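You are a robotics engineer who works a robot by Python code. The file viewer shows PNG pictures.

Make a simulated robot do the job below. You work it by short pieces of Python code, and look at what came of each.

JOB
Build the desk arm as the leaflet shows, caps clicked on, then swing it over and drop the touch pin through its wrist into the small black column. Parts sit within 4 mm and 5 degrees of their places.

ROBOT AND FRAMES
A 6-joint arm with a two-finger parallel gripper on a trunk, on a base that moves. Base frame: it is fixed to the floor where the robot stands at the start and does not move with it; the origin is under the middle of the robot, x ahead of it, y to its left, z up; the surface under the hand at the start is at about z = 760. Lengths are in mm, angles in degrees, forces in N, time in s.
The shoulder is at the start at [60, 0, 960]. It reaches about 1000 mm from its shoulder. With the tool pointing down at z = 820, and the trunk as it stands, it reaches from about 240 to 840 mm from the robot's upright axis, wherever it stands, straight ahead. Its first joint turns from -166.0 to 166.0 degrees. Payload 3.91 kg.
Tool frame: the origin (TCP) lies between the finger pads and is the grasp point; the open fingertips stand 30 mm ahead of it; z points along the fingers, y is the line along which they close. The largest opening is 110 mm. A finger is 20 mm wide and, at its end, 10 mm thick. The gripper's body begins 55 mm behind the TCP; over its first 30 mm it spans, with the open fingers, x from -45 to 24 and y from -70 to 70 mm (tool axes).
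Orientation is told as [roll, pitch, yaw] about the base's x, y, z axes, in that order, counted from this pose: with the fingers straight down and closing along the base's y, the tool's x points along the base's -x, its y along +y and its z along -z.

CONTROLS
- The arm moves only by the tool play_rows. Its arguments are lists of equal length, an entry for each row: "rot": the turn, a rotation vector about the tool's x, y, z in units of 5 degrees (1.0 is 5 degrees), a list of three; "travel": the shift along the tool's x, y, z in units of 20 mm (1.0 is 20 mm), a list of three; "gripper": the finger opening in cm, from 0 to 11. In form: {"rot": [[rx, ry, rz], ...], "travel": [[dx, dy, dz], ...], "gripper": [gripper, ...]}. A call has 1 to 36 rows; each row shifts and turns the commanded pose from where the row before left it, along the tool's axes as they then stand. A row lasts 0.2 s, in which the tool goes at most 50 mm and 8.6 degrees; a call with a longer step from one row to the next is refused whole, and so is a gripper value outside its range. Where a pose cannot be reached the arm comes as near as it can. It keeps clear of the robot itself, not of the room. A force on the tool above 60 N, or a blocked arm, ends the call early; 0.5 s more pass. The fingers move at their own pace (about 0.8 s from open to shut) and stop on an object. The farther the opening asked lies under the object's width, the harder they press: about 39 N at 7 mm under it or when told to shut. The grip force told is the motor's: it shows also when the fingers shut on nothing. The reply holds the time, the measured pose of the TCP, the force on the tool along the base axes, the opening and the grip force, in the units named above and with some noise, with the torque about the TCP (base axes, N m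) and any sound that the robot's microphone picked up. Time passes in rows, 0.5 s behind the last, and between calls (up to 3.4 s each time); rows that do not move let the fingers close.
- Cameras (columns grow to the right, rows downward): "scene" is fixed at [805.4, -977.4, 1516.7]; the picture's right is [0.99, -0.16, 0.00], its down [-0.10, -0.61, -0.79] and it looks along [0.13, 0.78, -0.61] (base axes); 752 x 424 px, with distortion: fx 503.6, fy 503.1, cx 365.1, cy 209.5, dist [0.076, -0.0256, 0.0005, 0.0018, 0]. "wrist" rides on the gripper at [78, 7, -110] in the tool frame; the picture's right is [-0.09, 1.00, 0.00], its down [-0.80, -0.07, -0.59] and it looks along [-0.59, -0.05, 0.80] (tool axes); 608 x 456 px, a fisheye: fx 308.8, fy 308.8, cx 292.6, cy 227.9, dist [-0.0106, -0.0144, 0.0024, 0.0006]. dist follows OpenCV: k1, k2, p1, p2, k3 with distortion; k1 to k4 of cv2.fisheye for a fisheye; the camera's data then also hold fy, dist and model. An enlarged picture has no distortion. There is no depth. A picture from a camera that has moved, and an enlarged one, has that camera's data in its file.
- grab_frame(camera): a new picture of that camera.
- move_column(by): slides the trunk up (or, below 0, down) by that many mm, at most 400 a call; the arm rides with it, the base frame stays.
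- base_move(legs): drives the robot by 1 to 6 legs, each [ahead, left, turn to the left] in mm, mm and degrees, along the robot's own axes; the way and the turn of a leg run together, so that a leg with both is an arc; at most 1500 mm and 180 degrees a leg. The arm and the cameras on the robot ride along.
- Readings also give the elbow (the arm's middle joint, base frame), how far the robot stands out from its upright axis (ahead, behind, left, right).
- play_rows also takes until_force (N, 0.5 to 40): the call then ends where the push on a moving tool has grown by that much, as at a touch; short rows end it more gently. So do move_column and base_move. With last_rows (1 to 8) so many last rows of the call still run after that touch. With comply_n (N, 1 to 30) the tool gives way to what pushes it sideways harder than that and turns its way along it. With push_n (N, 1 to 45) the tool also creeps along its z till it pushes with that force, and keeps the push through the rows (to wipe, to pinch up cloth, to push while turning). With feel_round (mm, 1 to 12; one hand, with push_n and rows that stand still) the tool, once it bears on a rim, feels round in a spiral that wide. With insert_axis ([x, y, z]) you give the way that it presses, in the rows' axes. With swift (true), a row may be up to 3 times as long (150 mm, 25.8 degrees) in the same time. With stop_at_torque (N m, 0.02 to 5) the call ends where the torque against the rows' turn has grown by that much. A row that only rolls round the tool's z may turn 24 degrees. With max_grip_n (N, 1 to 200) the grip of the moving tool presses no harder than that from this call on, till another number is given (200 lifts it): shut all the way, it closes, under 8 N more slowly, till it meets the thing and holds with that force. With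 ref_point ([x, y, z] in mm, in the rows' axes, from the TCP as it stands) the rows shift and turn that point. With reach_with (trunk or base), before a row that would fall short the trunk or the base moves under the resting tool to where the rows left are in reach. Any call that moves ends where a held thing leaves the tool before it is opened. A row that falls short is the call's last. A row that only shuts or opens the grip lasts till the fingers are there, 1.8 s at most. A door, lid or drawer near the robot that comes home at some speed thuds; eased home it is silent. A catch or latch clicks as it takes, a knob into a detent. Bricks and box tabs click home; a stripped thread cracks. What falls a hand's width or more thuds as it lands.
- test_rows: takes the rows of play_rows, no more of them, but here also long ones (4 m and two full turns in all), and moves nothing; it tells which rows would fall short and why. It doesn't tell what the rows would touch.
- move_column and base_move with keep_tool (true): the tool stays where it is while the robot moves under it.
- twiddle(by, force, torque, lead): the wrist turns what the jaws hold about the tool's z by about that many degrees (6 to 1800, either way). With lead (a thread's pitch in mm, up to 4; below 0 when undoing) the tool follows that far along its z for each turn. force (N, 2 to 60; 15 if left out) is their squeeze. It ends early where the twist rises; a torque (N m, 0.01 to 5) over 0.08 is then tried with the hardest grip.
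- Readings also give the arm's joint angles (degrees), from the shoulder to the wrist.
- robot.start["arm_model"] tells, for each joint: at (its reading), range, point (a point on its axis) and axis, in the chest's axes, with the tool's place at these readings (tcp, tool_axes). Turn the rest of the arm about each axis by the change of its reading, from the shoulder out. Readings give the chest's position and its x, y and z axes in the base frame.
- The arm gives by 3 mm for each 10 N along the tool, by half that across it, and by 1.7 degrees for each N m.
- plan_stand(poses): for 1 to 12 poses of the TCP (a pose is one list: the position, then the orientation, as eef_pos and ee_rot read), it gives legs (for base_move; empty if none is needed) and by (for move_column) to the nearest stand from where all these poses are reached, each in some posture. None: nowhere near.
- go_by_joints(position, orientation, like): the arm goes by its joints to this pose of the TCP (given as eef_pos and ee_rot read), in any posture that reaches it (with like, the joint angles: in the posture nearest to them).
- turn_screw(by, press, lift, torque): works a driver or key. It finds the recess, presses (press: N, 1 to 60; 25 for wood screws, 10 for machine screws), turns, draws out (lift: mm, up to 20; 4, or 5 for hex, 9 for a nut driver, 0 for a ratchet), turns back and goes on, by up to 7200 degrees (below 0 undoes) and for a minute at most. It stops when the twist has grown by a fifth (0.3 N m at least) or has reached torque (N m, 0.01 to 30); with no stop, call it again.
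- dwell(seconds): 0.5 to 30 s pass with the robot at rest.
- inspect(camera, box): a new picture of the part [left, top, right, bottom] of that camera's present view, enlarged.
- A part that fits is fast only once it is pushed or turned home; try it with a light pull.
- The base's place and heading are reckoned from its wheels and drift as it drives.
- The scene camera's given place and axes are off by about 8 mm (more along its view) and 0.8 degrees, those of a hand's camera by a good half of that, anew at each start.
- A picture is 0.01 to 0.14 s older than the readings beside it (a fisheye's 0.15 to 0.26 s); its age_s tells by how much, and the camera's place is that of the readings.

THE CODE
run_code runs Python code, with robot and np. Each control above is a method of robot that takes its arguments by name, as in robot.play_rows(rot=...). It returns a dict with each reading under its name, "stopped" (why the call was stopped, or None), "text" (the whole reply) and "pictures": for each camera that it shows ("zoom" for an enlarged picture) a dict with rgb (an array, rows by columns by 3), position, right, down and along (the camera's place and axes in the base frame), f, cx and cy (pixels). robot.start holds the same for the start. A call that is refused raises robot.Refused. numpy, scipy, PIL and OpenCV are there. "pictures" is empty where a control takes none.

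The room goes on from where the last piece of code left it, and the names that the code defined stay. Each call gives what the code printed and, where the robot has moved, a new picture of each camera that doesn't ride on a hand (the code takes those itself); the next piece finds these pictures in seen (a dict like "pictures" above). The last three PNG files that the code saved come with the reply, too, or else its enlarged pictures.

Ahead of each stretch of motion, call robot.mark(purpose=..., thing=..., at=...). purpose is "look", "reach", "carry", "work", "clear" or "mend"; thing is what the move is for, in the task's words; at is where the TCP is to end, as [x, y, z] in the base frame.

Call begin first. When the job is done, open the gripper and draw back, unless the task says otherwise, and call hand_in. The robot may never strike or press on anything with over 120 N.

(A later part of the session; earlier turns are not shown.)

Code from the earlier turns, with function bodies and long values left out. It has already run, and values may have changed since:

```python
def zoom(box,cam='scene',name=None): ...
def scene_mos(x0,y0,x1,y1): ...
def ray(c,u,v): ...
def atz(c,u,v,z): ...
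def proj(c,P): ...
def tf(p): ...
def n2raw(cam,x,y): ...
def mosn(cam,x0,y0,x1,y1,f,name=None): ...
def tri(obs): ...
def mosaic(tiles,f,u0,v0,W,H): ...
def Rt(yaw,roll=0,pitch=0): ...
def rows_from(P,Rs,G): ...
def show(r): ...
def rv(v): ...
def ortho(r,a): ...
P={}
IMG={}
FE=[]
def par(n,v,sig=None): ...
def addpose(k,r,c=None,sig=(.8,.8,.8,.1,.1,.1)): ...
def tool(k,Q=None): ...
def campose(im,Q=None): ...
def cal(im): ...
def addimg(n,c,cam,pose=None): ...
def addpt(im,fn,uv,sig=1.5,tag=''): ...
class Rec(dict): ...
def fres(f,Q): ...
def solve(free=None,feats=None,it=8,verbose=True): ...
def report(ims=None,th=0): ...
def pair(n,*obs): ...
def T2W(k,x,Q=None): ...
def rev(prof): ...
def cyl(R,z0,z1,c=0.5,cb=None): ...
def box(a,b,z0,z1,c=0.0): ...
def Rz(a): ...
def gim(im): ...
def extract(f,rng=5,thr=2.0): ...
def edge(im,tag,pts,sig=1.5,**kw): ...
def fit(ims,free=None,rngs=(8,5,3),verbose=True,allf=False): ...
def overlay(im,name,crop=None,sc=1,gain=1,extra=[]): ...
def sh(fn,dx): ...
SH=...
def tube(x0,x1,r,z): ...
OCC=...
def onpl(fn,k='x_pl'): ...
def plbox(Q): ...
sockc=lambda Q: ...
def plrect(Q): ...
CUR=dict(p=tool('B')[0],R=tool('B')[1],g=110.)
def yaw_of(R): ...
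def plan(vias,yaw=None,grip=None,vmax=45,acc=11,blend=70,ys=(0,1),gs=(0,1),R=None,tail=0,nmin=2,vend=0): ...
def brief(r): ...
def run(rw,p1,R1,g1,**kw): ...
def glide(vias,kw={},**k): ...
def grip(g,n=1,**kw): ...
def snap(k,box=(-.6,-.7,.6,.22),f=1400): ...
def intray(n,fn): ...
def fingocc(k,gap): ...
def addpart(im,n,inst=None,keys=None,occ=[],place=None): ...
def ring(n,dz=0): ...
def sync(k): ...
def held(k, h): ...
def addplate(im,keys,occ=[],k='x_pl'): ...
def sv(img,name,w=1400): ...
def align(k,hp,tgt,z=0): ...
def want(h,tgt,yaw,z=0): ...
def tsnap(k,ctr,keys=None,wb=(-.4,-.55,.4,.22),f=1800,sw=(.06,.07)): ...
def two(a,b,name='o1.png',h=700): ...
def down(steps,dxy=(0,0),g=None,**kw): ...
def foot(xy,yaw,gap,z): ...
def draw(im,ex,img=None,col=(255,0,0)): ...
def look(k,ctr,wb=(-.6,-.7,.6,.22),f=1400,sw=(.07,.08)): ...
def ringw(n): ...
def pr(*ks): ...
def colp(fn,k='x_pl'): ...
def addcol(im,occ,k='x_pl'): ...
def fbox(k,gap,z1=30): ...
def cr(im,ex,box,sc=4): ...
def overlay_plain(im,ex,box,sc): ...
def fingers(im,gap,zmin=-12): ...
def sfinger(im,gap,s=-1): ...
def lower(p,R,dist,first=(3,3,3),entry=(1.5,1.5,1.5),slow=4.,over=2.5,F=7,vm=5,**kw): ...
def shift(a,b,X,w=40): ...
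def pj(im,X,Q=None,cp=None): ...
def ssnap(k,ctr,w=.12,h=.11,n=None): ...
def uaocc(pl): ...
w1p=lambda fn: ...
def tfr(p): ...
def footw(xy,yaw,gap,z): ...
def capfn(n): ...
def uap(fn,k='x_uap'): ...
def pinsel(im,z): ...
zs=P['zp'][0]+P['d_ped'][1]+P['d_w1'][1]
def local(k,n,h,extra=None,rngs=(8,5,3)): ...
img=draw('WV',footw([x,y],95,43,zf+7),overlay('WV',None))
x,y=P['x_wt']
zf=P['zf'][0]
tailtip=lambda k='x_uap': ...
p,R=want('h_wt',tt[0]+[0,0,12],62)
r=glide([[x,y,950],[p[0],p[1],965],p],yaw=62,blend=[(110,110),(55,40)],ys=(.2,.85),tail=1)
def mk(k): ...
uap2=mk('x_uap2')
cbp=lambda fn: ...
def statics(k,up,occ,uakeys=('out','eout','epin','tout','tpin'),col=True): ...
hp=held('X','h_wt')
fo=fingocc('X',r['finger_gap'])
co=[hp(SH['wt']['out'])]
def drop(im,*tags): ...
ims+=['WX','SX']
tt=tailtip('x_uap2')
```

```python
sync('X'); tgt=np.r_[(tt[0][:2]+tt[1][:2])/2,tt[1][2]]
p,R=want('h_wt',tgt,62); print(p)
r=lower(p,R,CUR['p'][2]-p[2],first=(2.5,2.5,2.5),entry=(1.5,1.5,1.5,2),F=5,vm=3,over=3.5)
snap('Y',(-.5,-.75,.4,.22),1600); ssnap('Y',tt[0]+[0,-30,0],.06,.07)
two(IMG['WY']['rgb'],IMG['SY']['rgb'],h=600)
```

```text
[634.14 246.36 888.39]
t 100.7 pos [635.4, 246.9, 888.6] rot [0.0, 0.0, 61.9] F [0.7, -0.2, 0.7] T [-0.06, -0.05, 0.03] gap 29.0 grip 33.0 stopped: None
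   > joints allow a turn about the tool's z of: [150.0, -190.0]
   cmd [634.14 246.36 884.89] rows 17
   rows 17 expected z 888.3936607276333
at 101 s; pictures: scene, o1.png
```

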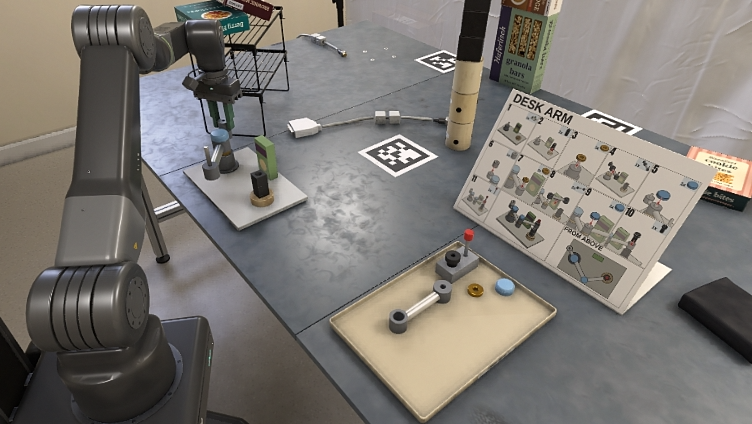

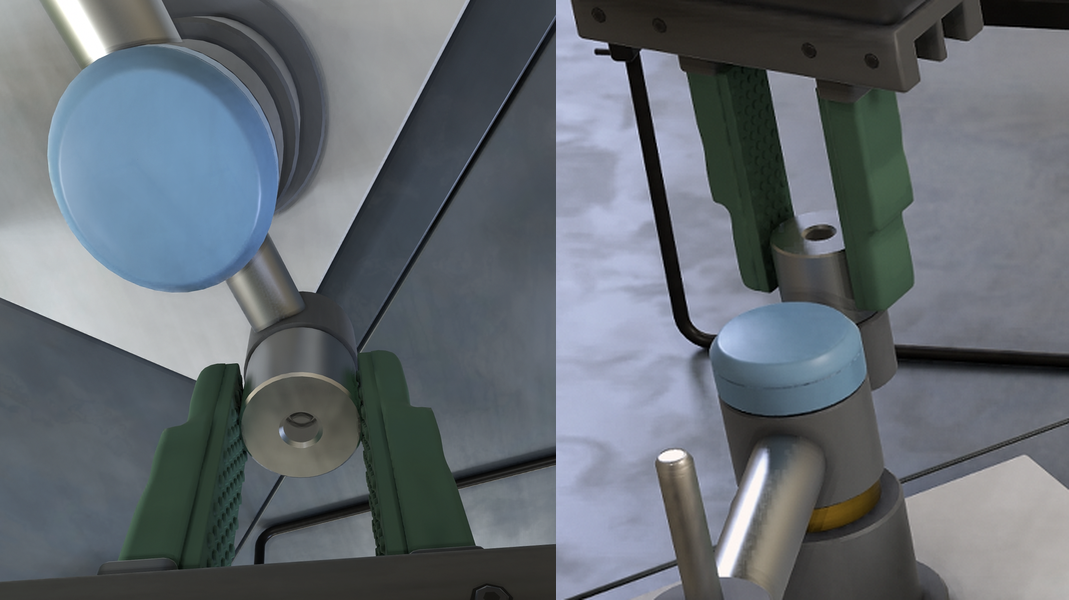

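```python
robot.mark(purpose='clear',thing='steel counterweight',at=CUR['p'].tolist())
grip(43)
CUR['p'][2]+=2
x,y=P['x_w2']; zf=P['zf'][0]
robot.mark(purpose='reach',thing='small brass washer',at=[x,y,zf+31.5])
r=glide([[*CUR['p'][:2],970],[x,y,930],[x,y,zf+60]],yaw=70,blend=[(45,55),(75,70)],ys=(.2,.8),tail=1)
look('Z',[x,y,790],wb=(-.75,-.7,.75,.22),f=1300,sw=(.10,.08))
fo=fingocc('Z',43)
for im in('WZ','SZ'):
    addpart(im,'w2',occ=fo); addpart(im,'cs',occ=fo); addpart(im,'fa',keys=['out','hole'],occ=fo)
addpart('WZ','sl',occ=fo)
fit(['WZ','SZ'],free=['TZ','OSZ'],rngs=(12,8,4,3)); report(['WZ','SZ']); print(tool('Z')[0],yaw_of(tool('Z')[1]))
img=draw('WZ',footw([x,y],70,43,zf+1),overlay('WZ',None))
two(img,overlay('SZ',None,sc=2),h=600)
```

```text
t 101.5 pos [633.5, 245.1, 886.5] rot [0.0, 0.0, 62.0] F [-0.5, -0.3, 0.2] T [0.01, 0.0, 0.03] gap 43.0 grip 0.1 stopped: None
   > mean force: [0.16, 0.51, 0.94]
   > joints allow a turn about the tool's z of: [150.0, -190.0]
   cmd [634.14 246.36 884.89] rows 1
t 107.8 pos [1134.5, -336.8, 822.7] rot [0.2, 0.2, 69.8] F [1.1, 0.7, 0.6] T [0.0, -0.01, 0.01] gap 43.0 grip 0.0 stopped: None
   > joints allow a turn about the tool's z of: [220.0, -110.0]
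   cmd [1134.7  -336.1   824.42] rows 27
TZ [ 0.53 -0.33 -0.64 -0.01  0.07 -0.17] +- [0.06 0.08 0.06 0.08 0.06 0.04]
OSZ [0.12 0.58] +- [0.17 0.15]
WZ w2.out 90 mean -0.18 rms 0.68
WZ w2.hole 44 mean 0.32 rms 1.43
WZ cs.out 41 mean -0.38 rms 1.30
WZ fa.out 77 mean 0.16 rms 0.53
WZ fa.hole 58 mean -0.17 rms 0.20
SZ w2.out 55 mean -0.02 rms 0.56
SZ w2.hole 17 mean -0.07 rms 0.24
SZ cs.out 54 mean -0.44 rms 1.01
SZ fa.out 71 mean -0.01 rms 0.71
SZ fa.hole 17 mean 0.06 rms 0.16
WZ sl.out 13 mean -0.68 rms 0.70
[1135.19 -336.99  822.7 ] 69.68463459093606
at 108 s; pictures: scene, o1.png
```

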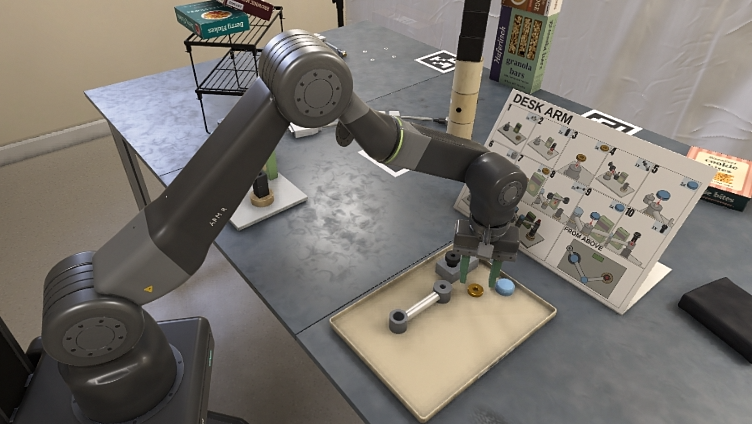

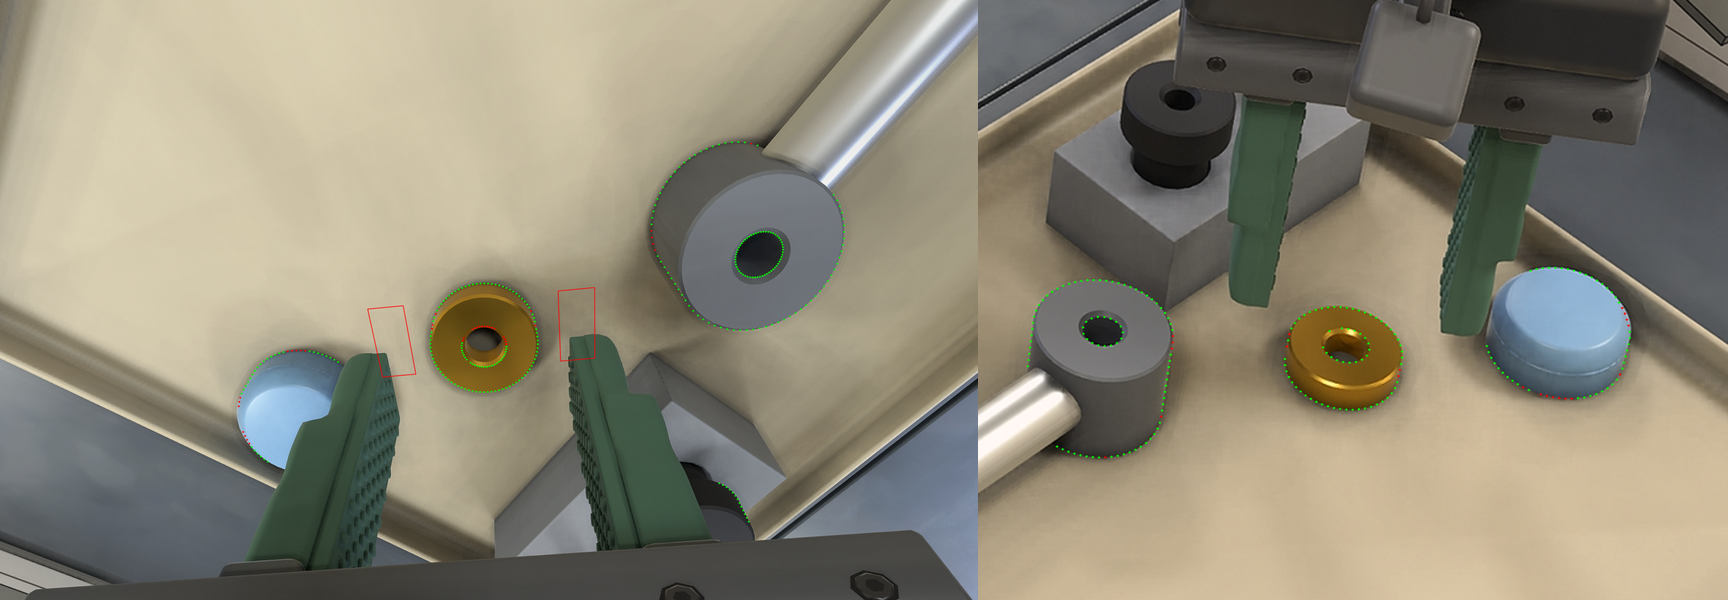

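```python
sync('Z'); x,y=P['x_w2']; zf=P['zf'][0]
r=glide([[x,y,zf+48],[x,y,zf+32.2]],R=Rt(70),vmax=5,acc=4,blend=3,kw=dict(until_force=4))
r=grip(20,2); assert 25<r['finger_gap']<32
elb=lambda k:uap(lambda Q:np.array([[Q['Lu'][0],0,Q['d_u1'][3]],[Q['Lu'][0],0,Q['d_u1'][1]]]),k)(P)
et=elb('x_uap2'); print(et)
par('h_w2',[0,0,-31.3,0,0,0],[2,.5,2,1,1,.01])
p,R=want('h_w2',et[0]+[0,0,12],70)
robot.mark(purpose='carry',thing='small brass washer',at=[p[0],p[1],et[1][2]+31.3])
r=glide([[x,y,975],[p[0],p[1],985],p],yaw=70,blend=[(95,95),(80,32)],tail=1)
look('a',et[0]+[0,20,-25],wb=(-.8,-.8,.7,.22),f=1400,sw=(.08,.09))
par('x_uap3',P['x_uap2'].copy(),[2,1,1,.4,.2,.2]); uap3=mk('x_uap3')
wtp=lambda up:(lambda fn:up(lambda Q:fn(Q)+[-Q['Lu'][1],0,Q['d_u3'][1]]))
hp=held('a','h_w2'); fo=fingocc('a',r['finger_gap']); co=[hp(SH['w2']['out'])]
statics('a',uap3,fo+co,uakeys=('out','eout','epin'))
for im in('Wa','Sa'): addpart(im,'w2','hw2',occ=fo,place=hp)
two(overlay('Wa',None),overlay('Sa',None,sc=2))
```

```text
t 109.7 pos [1134.7, -336.6, 796.4] rot [-0.1, 0.1, 70.3] F [-0.4, 1.0, 0.8] T [0.01, 0.01, -0.02] gap 43.0 grip 0.0 stopped: None
   > joints allow a turn about the tool's z of: [220.0, -110.0]
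   cmd [1134.7  -336.1   796.62] rows 7
t 110.9 pos [1134.9, -337.1, 796.5] rot [0.0, 0.2, 70.3] F [-0.3, -0.1, 0.2] T [-0.01, -0.02, -0.03] gap 28.5 grip 33.9 stopped: None
   > mean force: [-0.28, -0.01, 0.04]
   > joints allow a turn about the tool's z of: [220.0, -110.0]
   cmd [1134.7  -336.1   796.62] rows 2
[[614.04  61.42 906.79]
 [614.3   62.15 857.71]]
t 116.9 pos [611.4, 57.8, 949.8] rot [-0.1, 0.2, 70.3] F [0.3, 0.2, -0.4] T [0.0, 0.0, 0.02] gap 28.5 grip 34.0 stopped: None
   > joints allow a turn about the tool's z of: [150.0, -180.0]
   cmd [614.04  61.42 950.09] rows 24
at 117 s; pictures: scene, o1.png
```

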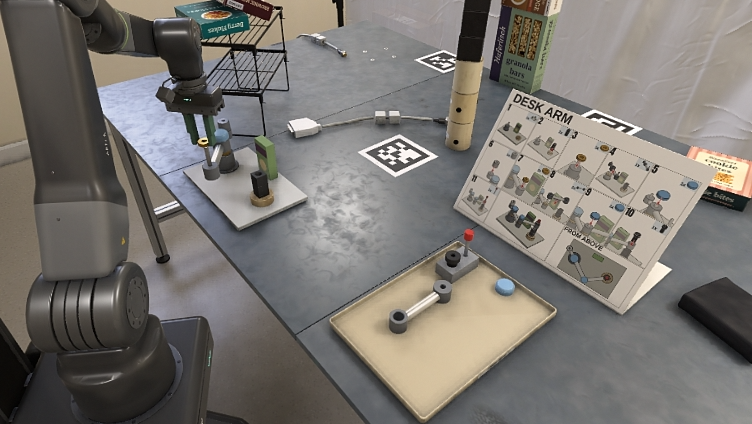

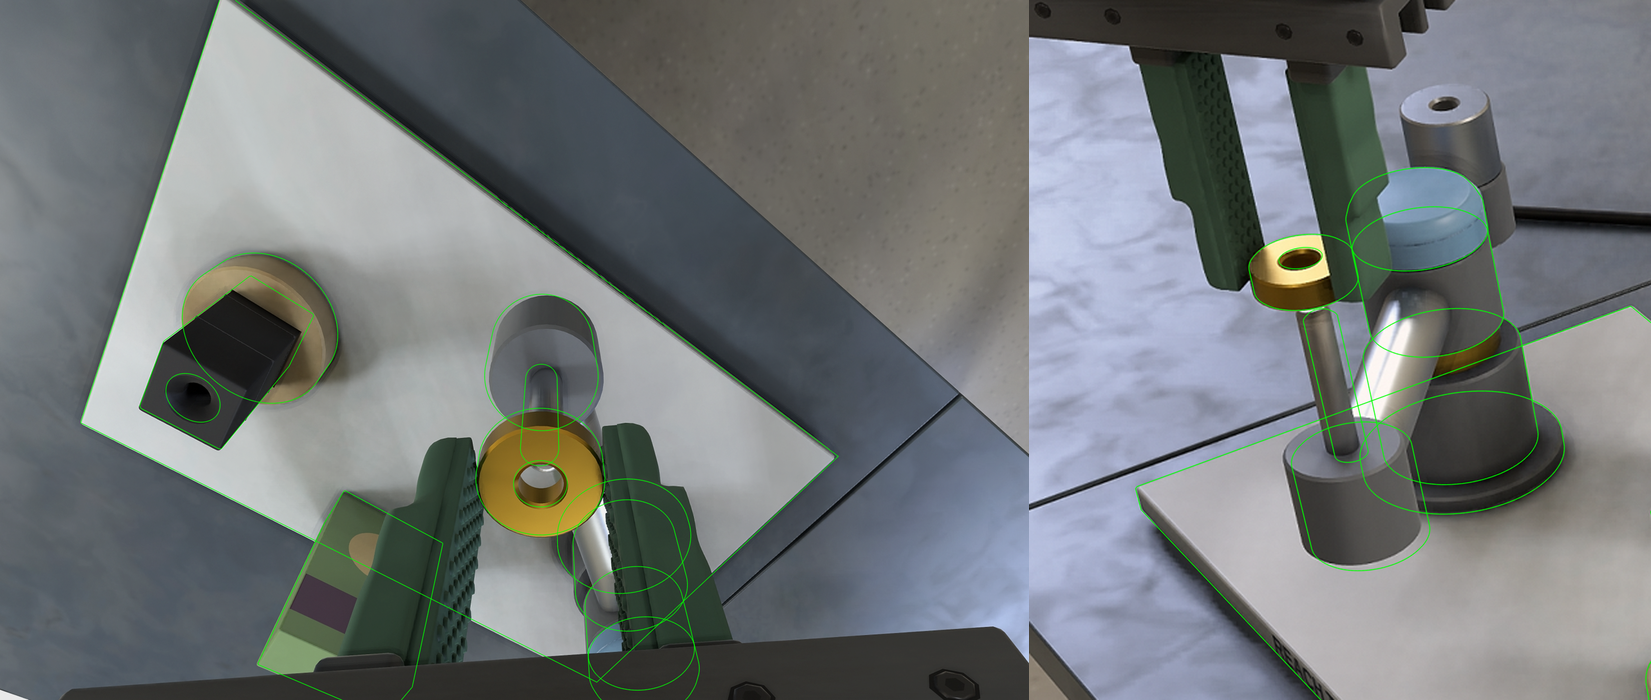

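```python
drop('Wa','uap.out','cbp.out','pl.ped','pl.flange'); drop('Sa','pl.sock','colp.out','colp.hole','pl.green')
edge('Sa','wtp.out',wtp(uap3)(SH['wt']['out']),occ=fo+[cbp(SH['cb']['out'])],ang=[(170,370)]); edge('Sa','wtp.hole',wtp(uap3)(SH['wt']['hole']))
P['x_uap3'][[0,2]]=[-36.7,.1]
fit(['Wa','Sa'],free=['Ta','h_w2','x_uap3','OSa'],rngs=(10,6,4,3))
ims+=['Wa','Sa']; fit(ims,rngs=(2.5,),verbose=False); pr('x_pl','zp','Ta','h_w2','x_uap3','OSa','Lu','d_u1','d_w2'); report(['Wa','Sa'])
et=elb('x_uap3'); print(et); dl=align('a',hp,et[0])
two(overlay('Wa',None,crop=(800,520,1400,1150)),overlay('Sa',None,sc=3,crop=(130,50,400,460)))
```

```text
Ta [-1.1  -0.54 -0.07  0.02 -0.07  0.08] +- [0.11 0.1  0.13 0.03 0.04 0.03]
h_w2 [  0.96  -0.04 -31.83  -0.32   0.5   -0.  ] +- [0.13 0.07 0.2  0.55 0.38 0.01]
x_uap3 [-37.02  -0.02   0.05   0.1    0.08  -0.05] +- [0.05 0.1  0.07 0.16 0.09 0.11]
OSa [0.38 0.52] +- [0.19 0.19]
x_pl [627.84 186.55 -60.16] +- [0.4  0.41 0.05]
zp [773.45] +- [0.44]
Ta [-0.94 -0.35  0.   -0.01 -0.05  0.07] +- [0.37 0.39 0.35 0.06 0.05 0.05]
h_w2 [  1.08  -0.03 -31.99  -0.09   0.41  -0.  ] +- [0.2  0.08 0.38 0.54 0.44 0.01]
x_uap3 [-37.04  -0.01   0.05   0.08  -0.05  -0.05] +- [0.05 0.1  0.09 0.22 0.13 0.11]
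OSa [0.37 0.55] +- [0.23 0.25]
Lu [124.78  59.92] +- [0.13 0.08]
d_u1 [17.93 31.61  4.95 80.71] +- [0.03 0.14 0.02 0.18]
d_w2 [14.92  9.08  6.21] +- [0.06 0.13 0.03]
Wa uap.eout 67 mean -0.17 rms 0.25
Wa uap.epin 16 mean -0.14 rms 0.23
Wa pl.rect 70 mean 0.20 rms 1.07
Wa pl.green 31 mean -0.12 rms 0.58
Wa colp.hole 65 mean -0.02 rms 0.26
Wa colp.out 53 mean 0.15 rms 0.34
Wa pl.sock 66 mean -0.30 rms 0.77
Sa uap.out 26 mean -0.02 rms 0.23
Sa uap.eout 53 mean -0.01 rms 0.22
Sa uap.epin 37 mean -0.04 rms 0.12
Sa cbp.out 36 mean -0.01 rms 0.31
Sa pl.plate 21 mean 0.48 rms 0.76
Sa pl.ped 39 mean 0.27 rms 0.94
Sa pl.flange 35 mean -0.44 rms 1.30
Wa hw2.out 55 mean -0.13 rms 0.55
Wa hw2.hole 62 mean 0.22 rms 1.23
Sa hw2.out 17 mean 0.03 rms 0.16
Sa hw2.hole 11 mean -0.01 rms 0.49
Sa wtp.out 22 mean -0.08 rms 0.35
Sa wtp.hole 10 mean 0.22 rms 0.37
[[612.18  62.72 908.56]
 [612.18  62.77 859.46]]
tcp [611.65  59.09 949.77] yaw 70.23 tool tilt [-0.14  0.15] 
part [612.11  60.   917.78] lean deg [-0.08  0.57] heading 70.23 
target [612.18  62.72 908.56] delta [ 0.07  2.72 -9.22]
at 117 s; pictures: o1.png
```

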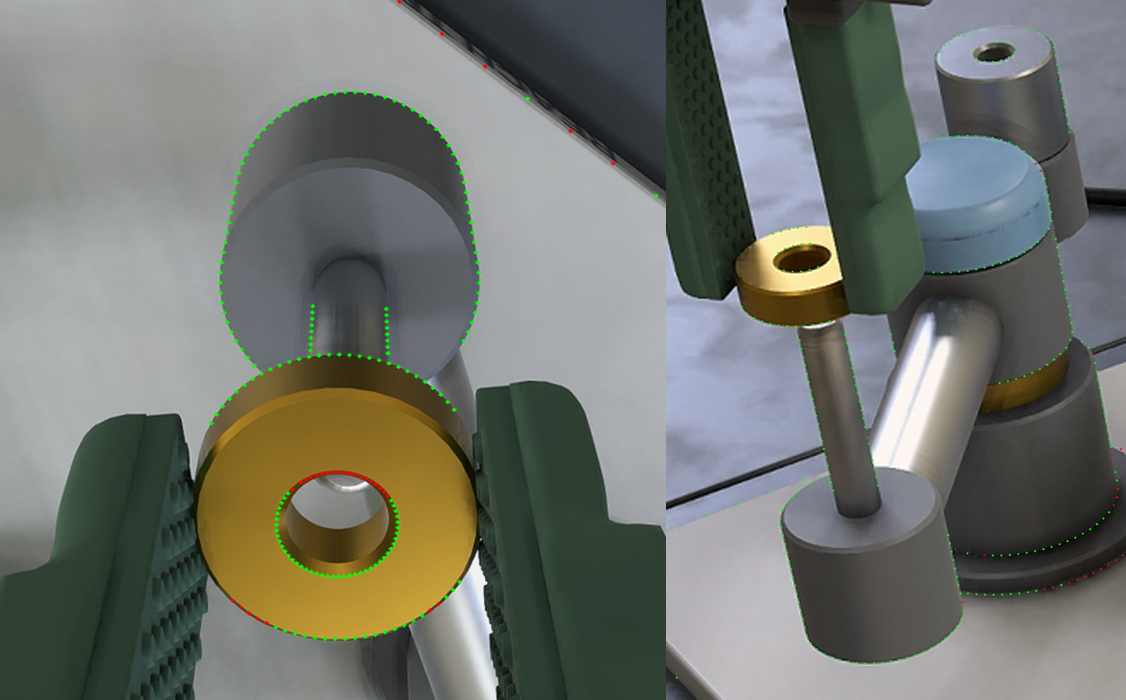

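```python
sync('a'); tgt=np.r_[et[0][:2],et[1][2]]
p,R=want('h_w2',tgt,70); print(p)
r=lower(p,R,CUR['p'][2]-p[2],first=(2.,2.,2.),entry=(1.5,1.5,1.5,2),F=4,over=3)
snap('b',(-.5,-.6,.4,.22),1600); ssnap('b',et[1]+[0,20,10],.06,.07)
two(IMG['Wb']['rgb'],IMG['Sb']['rgb'],h=600)
```

```text
[611.79  61.72 891.44]
t 121.6 pos [611.0, 60.4, 890.2] rot [0.1, -0.1, 70.0] F [0.0, -0.5, 2.3] T [0.05, 0.02, -0.01] gap 28.5 grip 33.6 stopped: None
   > joints allow a turn about the tool's z of: [150.0, -180.0]
   cmd [611.79  61.72 888.44] rows 22
   rows 22 expected z 891.4424391322534
at 122 s; pictures: scene, o1.png
```

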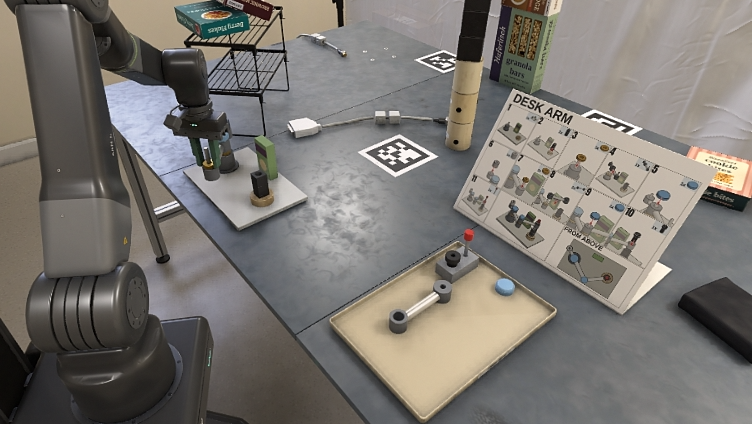

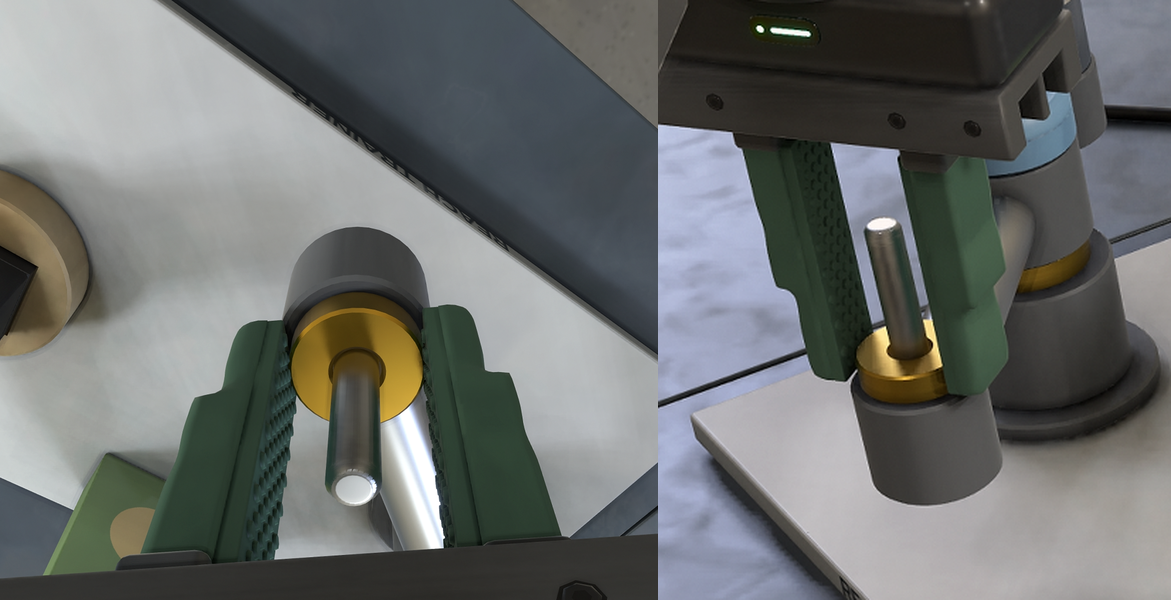

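```python
robot.mark(purpose='clear',thing='small brass washer',at=CUR['p'].tolist())
grip(52)
CUR['p'][2]+=1
x,y,a=P['x_fa']; zf=P['zf'][0]
robot.mark(purpose='reach',thing='forearm',at=[x,y,zf+35])
r=glide([[*CUR['p'][:2],985],[x,y,915],[x,y,zf+73]],yaw=a-180,blend=[(40,55),(90,60)],ys=(.2,.85),tail=1)
look('c',[x-30,y-20,790],wb=(-.6,-1.0,.6,.22),f=1300,sw=(.11,.08))
fo=fingocc('c',52)
for im in('Wc','Sc'): addpart(im,'fa',occ=fo)
addpart('Wc','sl',occ=fo)
fit(['Wc','Sc'],free=['Tc','OSc'],rngs=(12,8,4,3)); report(['Wc','Sc']); print(tool('c')[0],yaw_of(tool('c')[1]))
two(overlay('Wc',None),overlay('Sc',None,sc=2),h=600)
```

```text
t 122.6 pos [610.8, 59.5, 889.0] rot [0.0, 0.0, 70.0] F [-0.2, -0.1, 0.1] T [0.0, -0.02, -0.01] gap 52.7 grip 0.1 stopped: None
   > mean force: [-0.25, -0.23, 2.0]
   > joints allow a turn about the tool's z of: [150.0, -180.0]
   cmd [611.79  61.72 888.44] rows 1
t 127.9 pos [1065.6, -337.8, 835.2] rot [0.1, -0.1, 30.4] F [0.5, 0.6, -0.3] T [-0.02, -0.03, -0.02] gap 52.7 grip 0.0 stopped: None
   > joints allow a turn about the tool's z of: [180.0, -160.0]
   cmd [1065.47 -338.65  837.45] rows 23
Tc [-0.35 -0.59 -0.72 -0.01 -0.01 -0.03] +- [0.09 0.08 0.06 0.08 0.09 0.03]
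OSc [0.32 1.04] +- [0.18 0.16]
Wc fa.out 76 mean 0.06 rms 0.35
Wc fa.hole 45 mean -0.07 rms 0.09
Wc fa.out2 14 mean 0.34 rms 0.62
Wc fa.hole2 6 mean -0.17 rms 0.41
Sc fa.out 55 mean -0.09 rms 0.61
Sc fa.hole 17 mean 0.06 rms 0.26
Sc fa.out2 72 mean -0.16 rms 0.48
Sc fa.hole2 37 mean 0.05 rms 0.21
Wc sl.out 15 mean -0.14 rms 0.51
[1065.19 -338.67  835.54] 30.302812766547216
at 128 s; pictures: scene, o1.png
```

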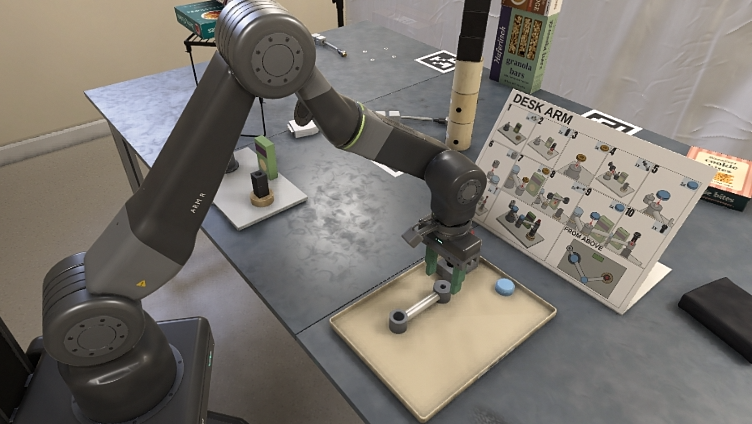

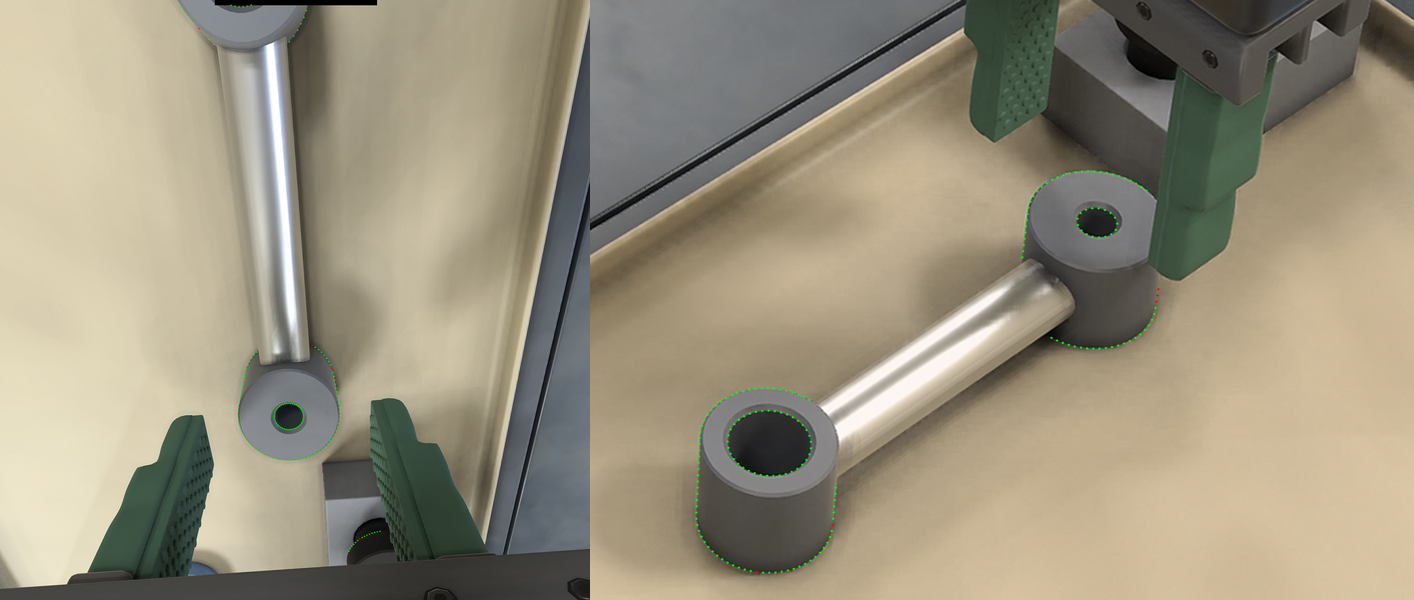

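```python
sync('c'); x,y,a=P['x_fa']; zf=P['zf'][0]
r=glide([[x,y,zf+58],[x,y,zf+35]],R=Rt(a-180),vmax=12,acc=7,blend=5)
r=grip(20,2); assert 31<r['finger_gap']<38
et=elb('x_uap3')
par('h_fa',[0,0,-35,0,0,180],[2,.5,2,3,3,3])
p,R=want('h_fa',et[0]+[0,0,11],130)
robot.mark(purpose='carry',thing='forearm',at=[p[0],p[1],et[1][2]+9+35])
r=glide([[x,y,965],[p[0],p[1],988],p],yaw=130,blend=[(110,110),(80,32)],ys=(.15,.85),acc=9,tail=2)
look('d',et[0]+[25,-20,-25],wb=(-.8,-.85,.8,.22),f=1300,sw=(.10,.09))
par('x_uap4',P['x_uap3'].copy(),[2,1,1,.4,.2,.2]); uap4=mk('x_uap4')
w2p=lambda up:(lambda fn:up(lambda Q:fn(Q)+[Q['Lu'][0],0,Q['d_u1'][1]]))
def faocc(pl): return [pl(SH['fa']['out']),pl(SH['fa']['out2']),pl(OCC['fa'][0])]
hp=held('d','h_fa'); fo=fingocc('d',r['finger_gap']); co=faocc(hp)
statics('d',uap4,fo+co+[w2p(uap4)(SH['w2']['out'])],uakeys=('out','eout','epin'))
for im in('Wd','Sd'): addpart(im,'fa','hfa',occ=fo,place=hp); edge(im,'w2p.out',w2p(uap4)(SH['w2']['out']),occ=fo+co+[uap4(SH['ua']['epin'])])
two(overlay('Wd',None),overlay('Sd',None,sc=2))
```

```text
t 129.5 pos [1064.6, -339.3, 797.7] rot [0.1, 0.1, 29.9] F [-0.1, -0.8, 0.9] T [-0.03, 0.02, 0.02] gap 52.7 grip 0.1 stopped: None
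   > joints allow a turn about the tool's z of: [180.0, -160.0]
   cmd [1065.47 -338.65  799.45] rows 6
t 130.5 pos [1064.3, -339.6, 798.1] rot [0.1, 0.1, 29.9] F [-0.3, 0.8, 0.5] T [0.01, -0.02, -0.01] gap 35.2 grip 38.3 stopped: None
   > mean force: [-0.2, 0.23, 0.49]
   > joints allow a turn about the tool's z of: [180.0, -160.0]
   cmd [1065.47 -338.65  799.45] rows 2
t 136.2 pos [613.4, 63.0, 955.2] rot [0.1, -0.3, 129.7] F [0.3, -0.2, -0.5] T [0.06, 0.05, -0.01] gap 34.9 grip 39.0 stopped: None
   > mean force: [0.14, -0.12, -0.76]
   > joints allow a turn about the tool's z of: [210.0, -120.0]
   cmd [612.18  62.72 954.56] rows 25
at 136 s; pictures: scene, o1.png
```

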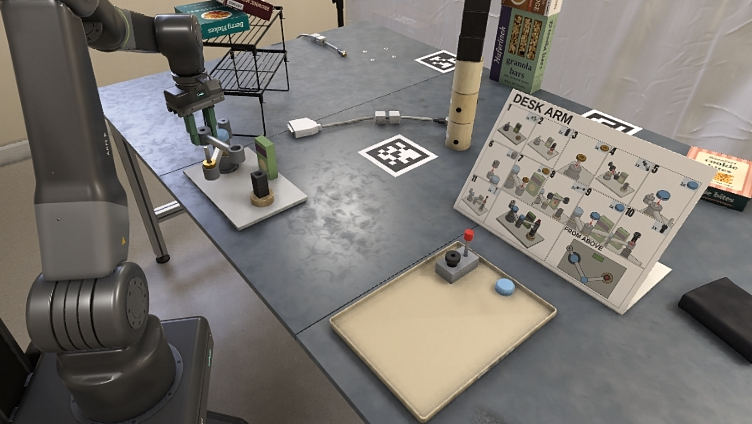

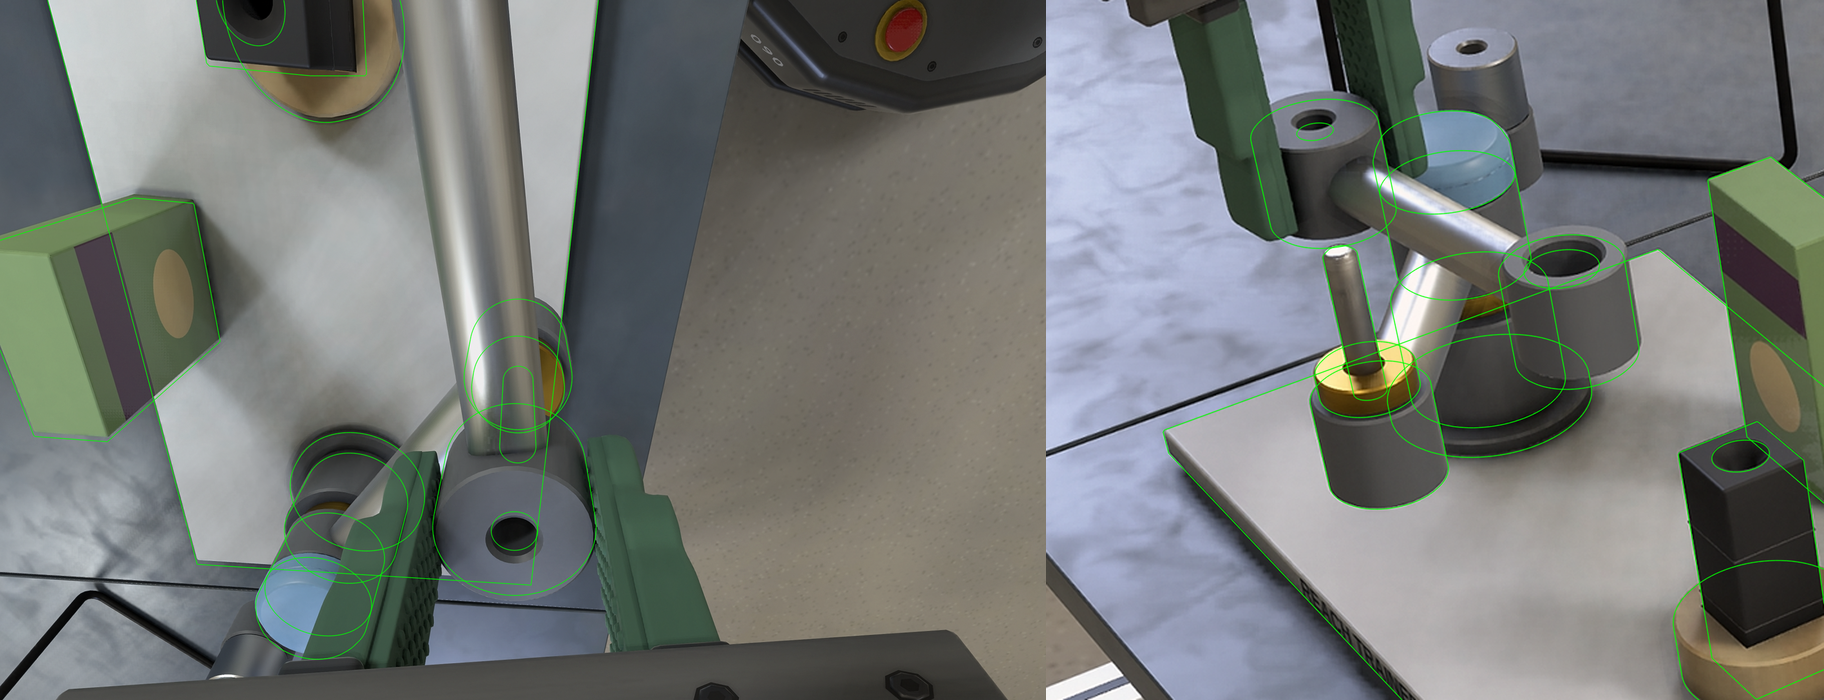

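```python
P['h_fa'][2]=-33.3
drop('Wd','hfa.out2','hfa.hole2')
edge('Sd','wtp.out',wtp(uap4)(SH['wt']['out']),occ=fo+[cbp(SH['cb']['out'])],ang=[(170,370)]); edge('Sd','wtp.hole',wtp(uap4)(SH['wt']['hole']))
for f in FE:
    if f['im']=='Sd' and f['tag']=='uap.epin': f['occ']=fo+co; f['sel']=lambda X,p:X[:,2]>zs+45
fit(['Wd','Sd'],free=['Td','h_fa','x_uap4','OSd'],rngs=(10,6,4,3))
ims+=['Wd','Sd']; fit(ims,rngs=(2.5,),verbose=False); pr('x_pl','zp','Td','h_fa','x_uap4','OSd','Lu','Lf'); report(['Wd','Sd'])
et=elb('x_uap4'); print(et); dl=align('d',hp,et[0])
two(overlay('Wd',None,crop=(400,450,1400,1350)),overlay('Sd',None,sc=3,crop=(110,20,500,430)))
```

```text
Td [-0.79  1.06  0.61  0.11 -0.01 -0.08] +- [0.09 0.08 0.1  0.03 0.03 0.02]
h_fa [  1.13   0.1  -34.18   0.37  -0.36 181.46] +- [0.13 0.08 0.18 0.18 0.09 0.09]
x_uap4 [-37.12   0.08  -0.05  -0.11  -0.02   0.  ] +- [0.04 0.13 0.06 0.14 0.08 0.08]
OSd [0.27 0.23] +- [0.13 0.15]
x_pl [627.93 186.41 -60.15] +- [0.37 0.39 0.04]
zp [773.36] +- [0.42]
Td [-0.6   0.93  0.49  0.11  0.01 -0.06] +- [0.37 0.36 0.31 0.05 0.05 0.04]
h_fa [  1.1    0.1  -34.21   0.36  -0.31 181.39] +- [0.18 0.09 0.33 0.18 0.1  0.11]
x_uap4 [-37.12   0.09  -0.06  -0.13  -0.02   0.  ] +- [0.05 0.13 0.07 0.2  0.11 0.08]
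OSd [0.2  0.14] +- [0.17 0.2 ]
Lu [124.75  59.92] +- [0.13 0.08]
Lf [114.86] +- [0.12]
Wd uap.out 23 mean -0.18 rms 0.35
Wd uap.eout 30 mean -0.18 rms 0.45
Wd cbp.out 36 mean -0.23 rms 0.79
Wd pl.rect 26 mean -0.22 rms 1.09
Wd pl.ped 34 mean 0.06 rms 0.37
Wd pl.flange 34 mean -0.20 rms 1.06
Wd pl.green 69 mean 0.06 rms 0.32
Wd colp.hole 38 mean 0.41 rms 0.48
Wd colp.out 29 mean -0.14 rms 0.45
Wd pl.sock 28 mean 0.08 rms 0.76
Sd uap.out 13 mean 0.03 rms 0.39
Sd uap.eout 47 mean -0.14 rms 0.23
Sd uap.epin 37 mean 0.05 rms 0.51
Sd cbp.out 28 mean -0.03 rms 0.31
Sd pl.plate 23 mean 0.52 rms 0.87
Sd pl.ped 16 mean -0.04 rms 0.56
Sd pl.flange 28 mean 0.03 rms 0.85
Sd pl.green 37 mean 0.01 rms 0.32
Sd colp.hole 22 mean 0.17 rms 0.23
Sd colp.out 46 mean -0.00 rms 0.21
Sd pl.sock 18 mean 0.06 rms 0.33
Wd hfa.out 36 mean 0.21 rms 0.90
Wd hfa.hole 53 mean -0.01 rms 0.12
Wd w2p.out 29 mean 0.50 rms 0.87
Sd hfa.out 18 mean 0.17 rms 0.50
Sd hfa.hole 12 mean 0.68 rms 1.24
Sd hfa.out2 62 mean 0.13 rms 0.48
Sd hfa.hole2 28 mean 0.47 rms 0.63
Sd w2p.out 38 mean 0.19 rms 0.56
Sd wtp.out 27 mean -0.17 rms 0.71
Sd wtp.hole 10 mean 0.21 rms 0.27
[[612.06  62.77 908.42]
 [612.12  62.72 859.42]]
tcp [612.26  63.77 955.51] yaw 129.74 tool tilt [ 0.15 -0.23] 
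part [611.39  64.69 921.3 ] lean deg [ 0.63 -0.24] heading -48.86 
target [612.06  62.77 908.42] delta [  0.67  -1.92 -12.89]
at 136 s; pictures: o1.png
```

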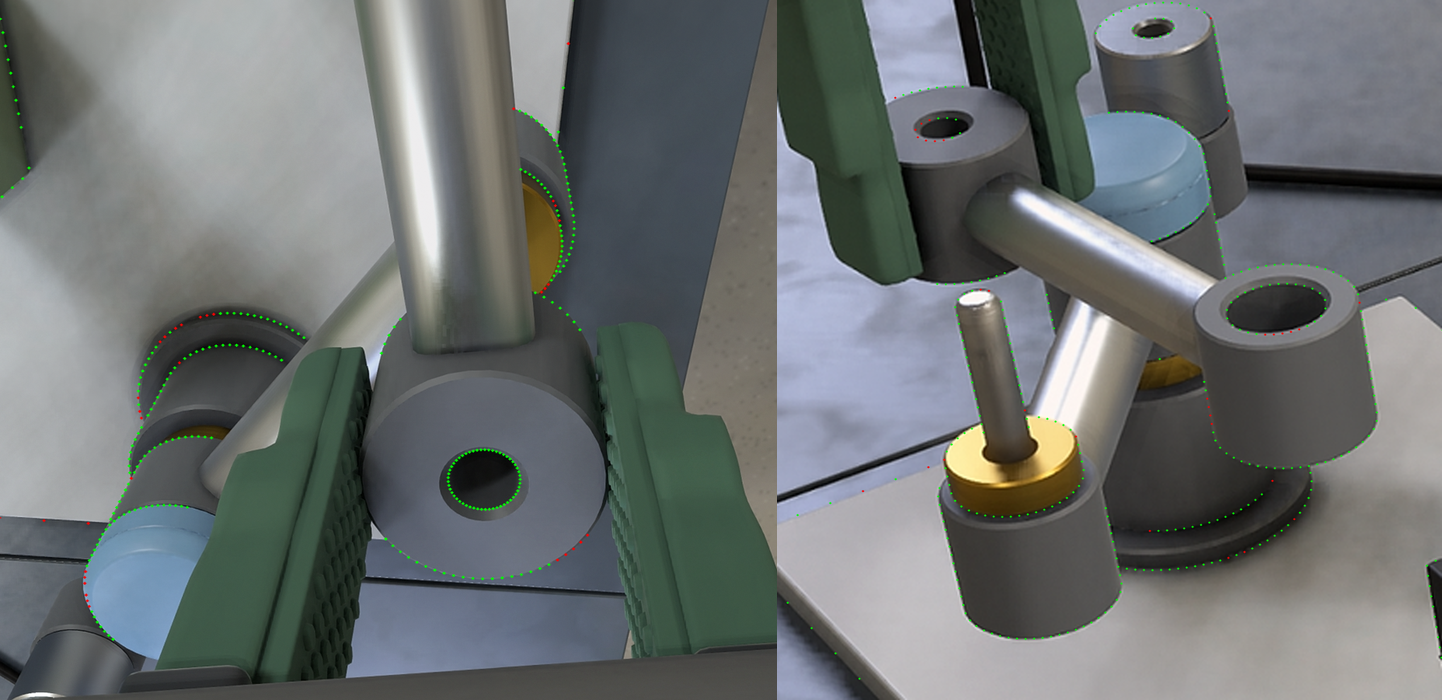

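```python
sync('d'); tgt=np.r_[et[0][:2],et[1][2]+P['d_w2'][1]]
p,R=want('h_fa',tgt,129.7); p=p+[-.08,0,0]; print(p)
r=lower(p,R,CUR['p'][2]-p[2],first=(3.2,3.2,3.2),entry=(1.5,1.5,1.5,2),F=5,over=3)
snap('e',(-.5,-.6,.4,.22),1600); ssnap('e',et[1]+[30,-20,10],.08,.07)
two(IMG['We']['rgb'],IMG['Se']['rgb'],h=600)
```

```text
[612.76  61.99 902.77]
t 140.8 pos [612.5, 60.7, 901.6] rot [0.0, 0.2, 129.8] F [0.8, -0.6, -0.2] T [0.03, 0.02, 0.0] gap 34.9 grip 39.0 stopped: stopped in row 20: the force on the tool changed by as much as was asked; the commanded pose now lies on the row's line, as far along as the tool got
   > joints allow a turn about the tool's z of: [210.0, -120.0]
   > stopped in row 20: the force on the tool changed by as much as was asked; the commanded pose now lies on the row's line, as far along as the tool got
   rows 20 expected z 902.7652423421334
at 141 s; pictures: scene, o1.png
```

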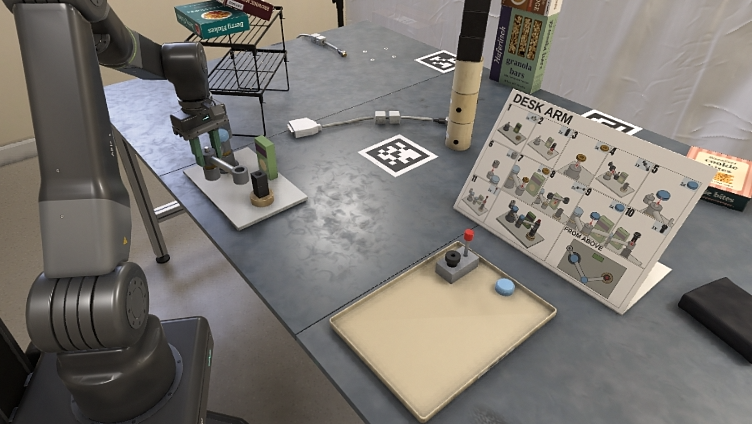

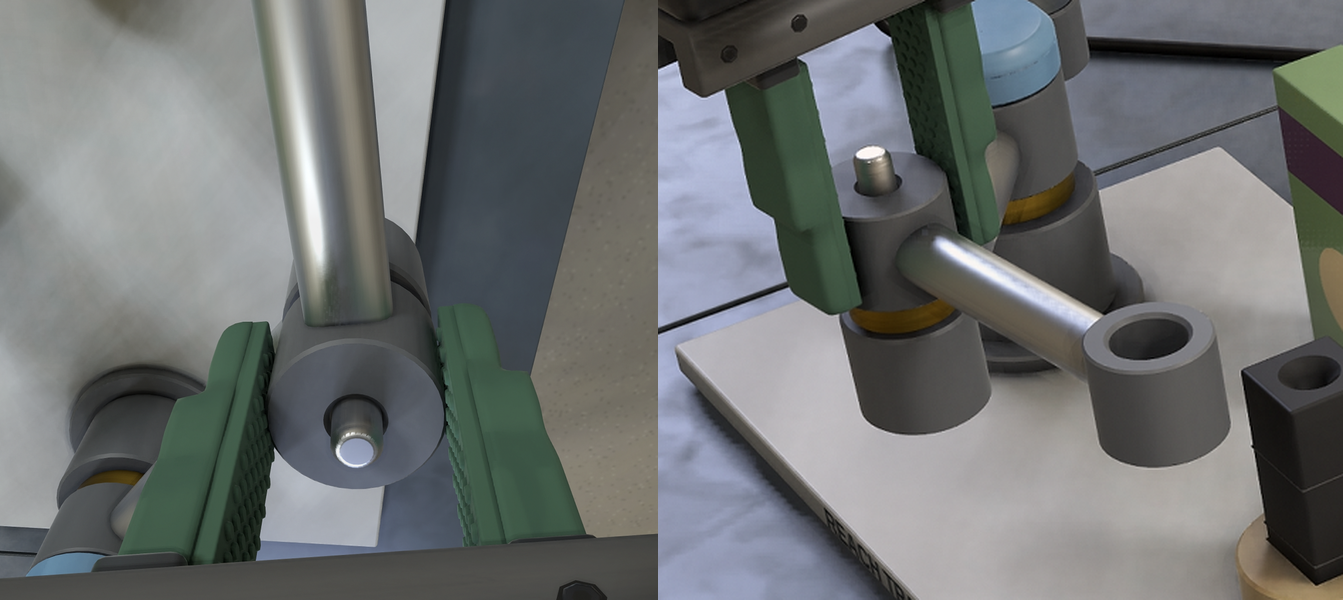

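```python
robot.mark(purpose='clear',thing='forearm',at=CUR['p'].tolist())
grip(50)
x,y=P['x_cs']; zf=P['zf'][0]
robot.mark(purpose='reach',thing='small blue cap',at=[x,y,zf+32])
r=glide([[*CUR['p'][:2],985],[x,y,935],[x,y,zf+60]],yaw=30,blend=[(42,55),(65,70)],ys=(.18,.8),tail=1)
look('f',[x,y,790],wb=(-.6,-.7,.9,.22),f=1300,sw=(.09,.08))
fo=fingocc('f',50)
for im in('Wf','Sf'): addpart(im,'cs',occ=fo)
addpart('Wf','sl',occ=fo); addpart('Wf','pin',occ=fo)
fit(['Wf','Sf'],free=['Tf','OSf'],rngs=(12,8,4,3)); report(['Wf','Sf']); print(tool('f')[0],yaw_of(tool('f')[1]))
two(overlay('Wf',None),overlay('Sf',None,sc=2),h=600)
```

```text
t 141.5 pos [614.7, 59.6, 900.8] rot [0.0, 0.3, 129.8] F [0.1, 0.7, -0.6] T [0.04, 0.05, 0.0] gap 50.1 grip 0.1 stopped: None
   > mean force: [-0.13, 0.04, 0.02]
   > joints allow a turn about the tool's z of: [210.0, -120.0]
   cmd [612.76  61.99 901.6 ] rows 1
t 147.4 pos [1194.6, -337.8, 825.9] rot [-0.1, 0.1, 30.3] F [0.7, -0.3, -0.5] T [0.01, -0.01, 0.01] gap 50.1 grip 0.1 stopped: None
   > joints allow a turn about the tool's z of: [180.0, -150.0]
   cmd [1193.44 -338.55  824.4 ] rows 25
Tf [ 0.59  0.49  0.83  0.02 -0.27  0.56] +- [0.1  0.11 0.08 0.11 0.09 0.07]
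OSf [0.17 0.9 ] +- [0.3  0.28]
Wf cs.out 84 mean -0.75 rms 1.25
Sf cs.out 66 mean -0.43 rms 0.85
Wf sl.out 13 mean -0.07 rms 1.50
Wf sl.hole 32 mean -0.30 rms 1.62
Wf pin.out 7 mean -0.30 rms 1.97
[1194.71 -337.54  826.34] 30.783234746294276
at 147 s; pictures: scene, o1.png
```

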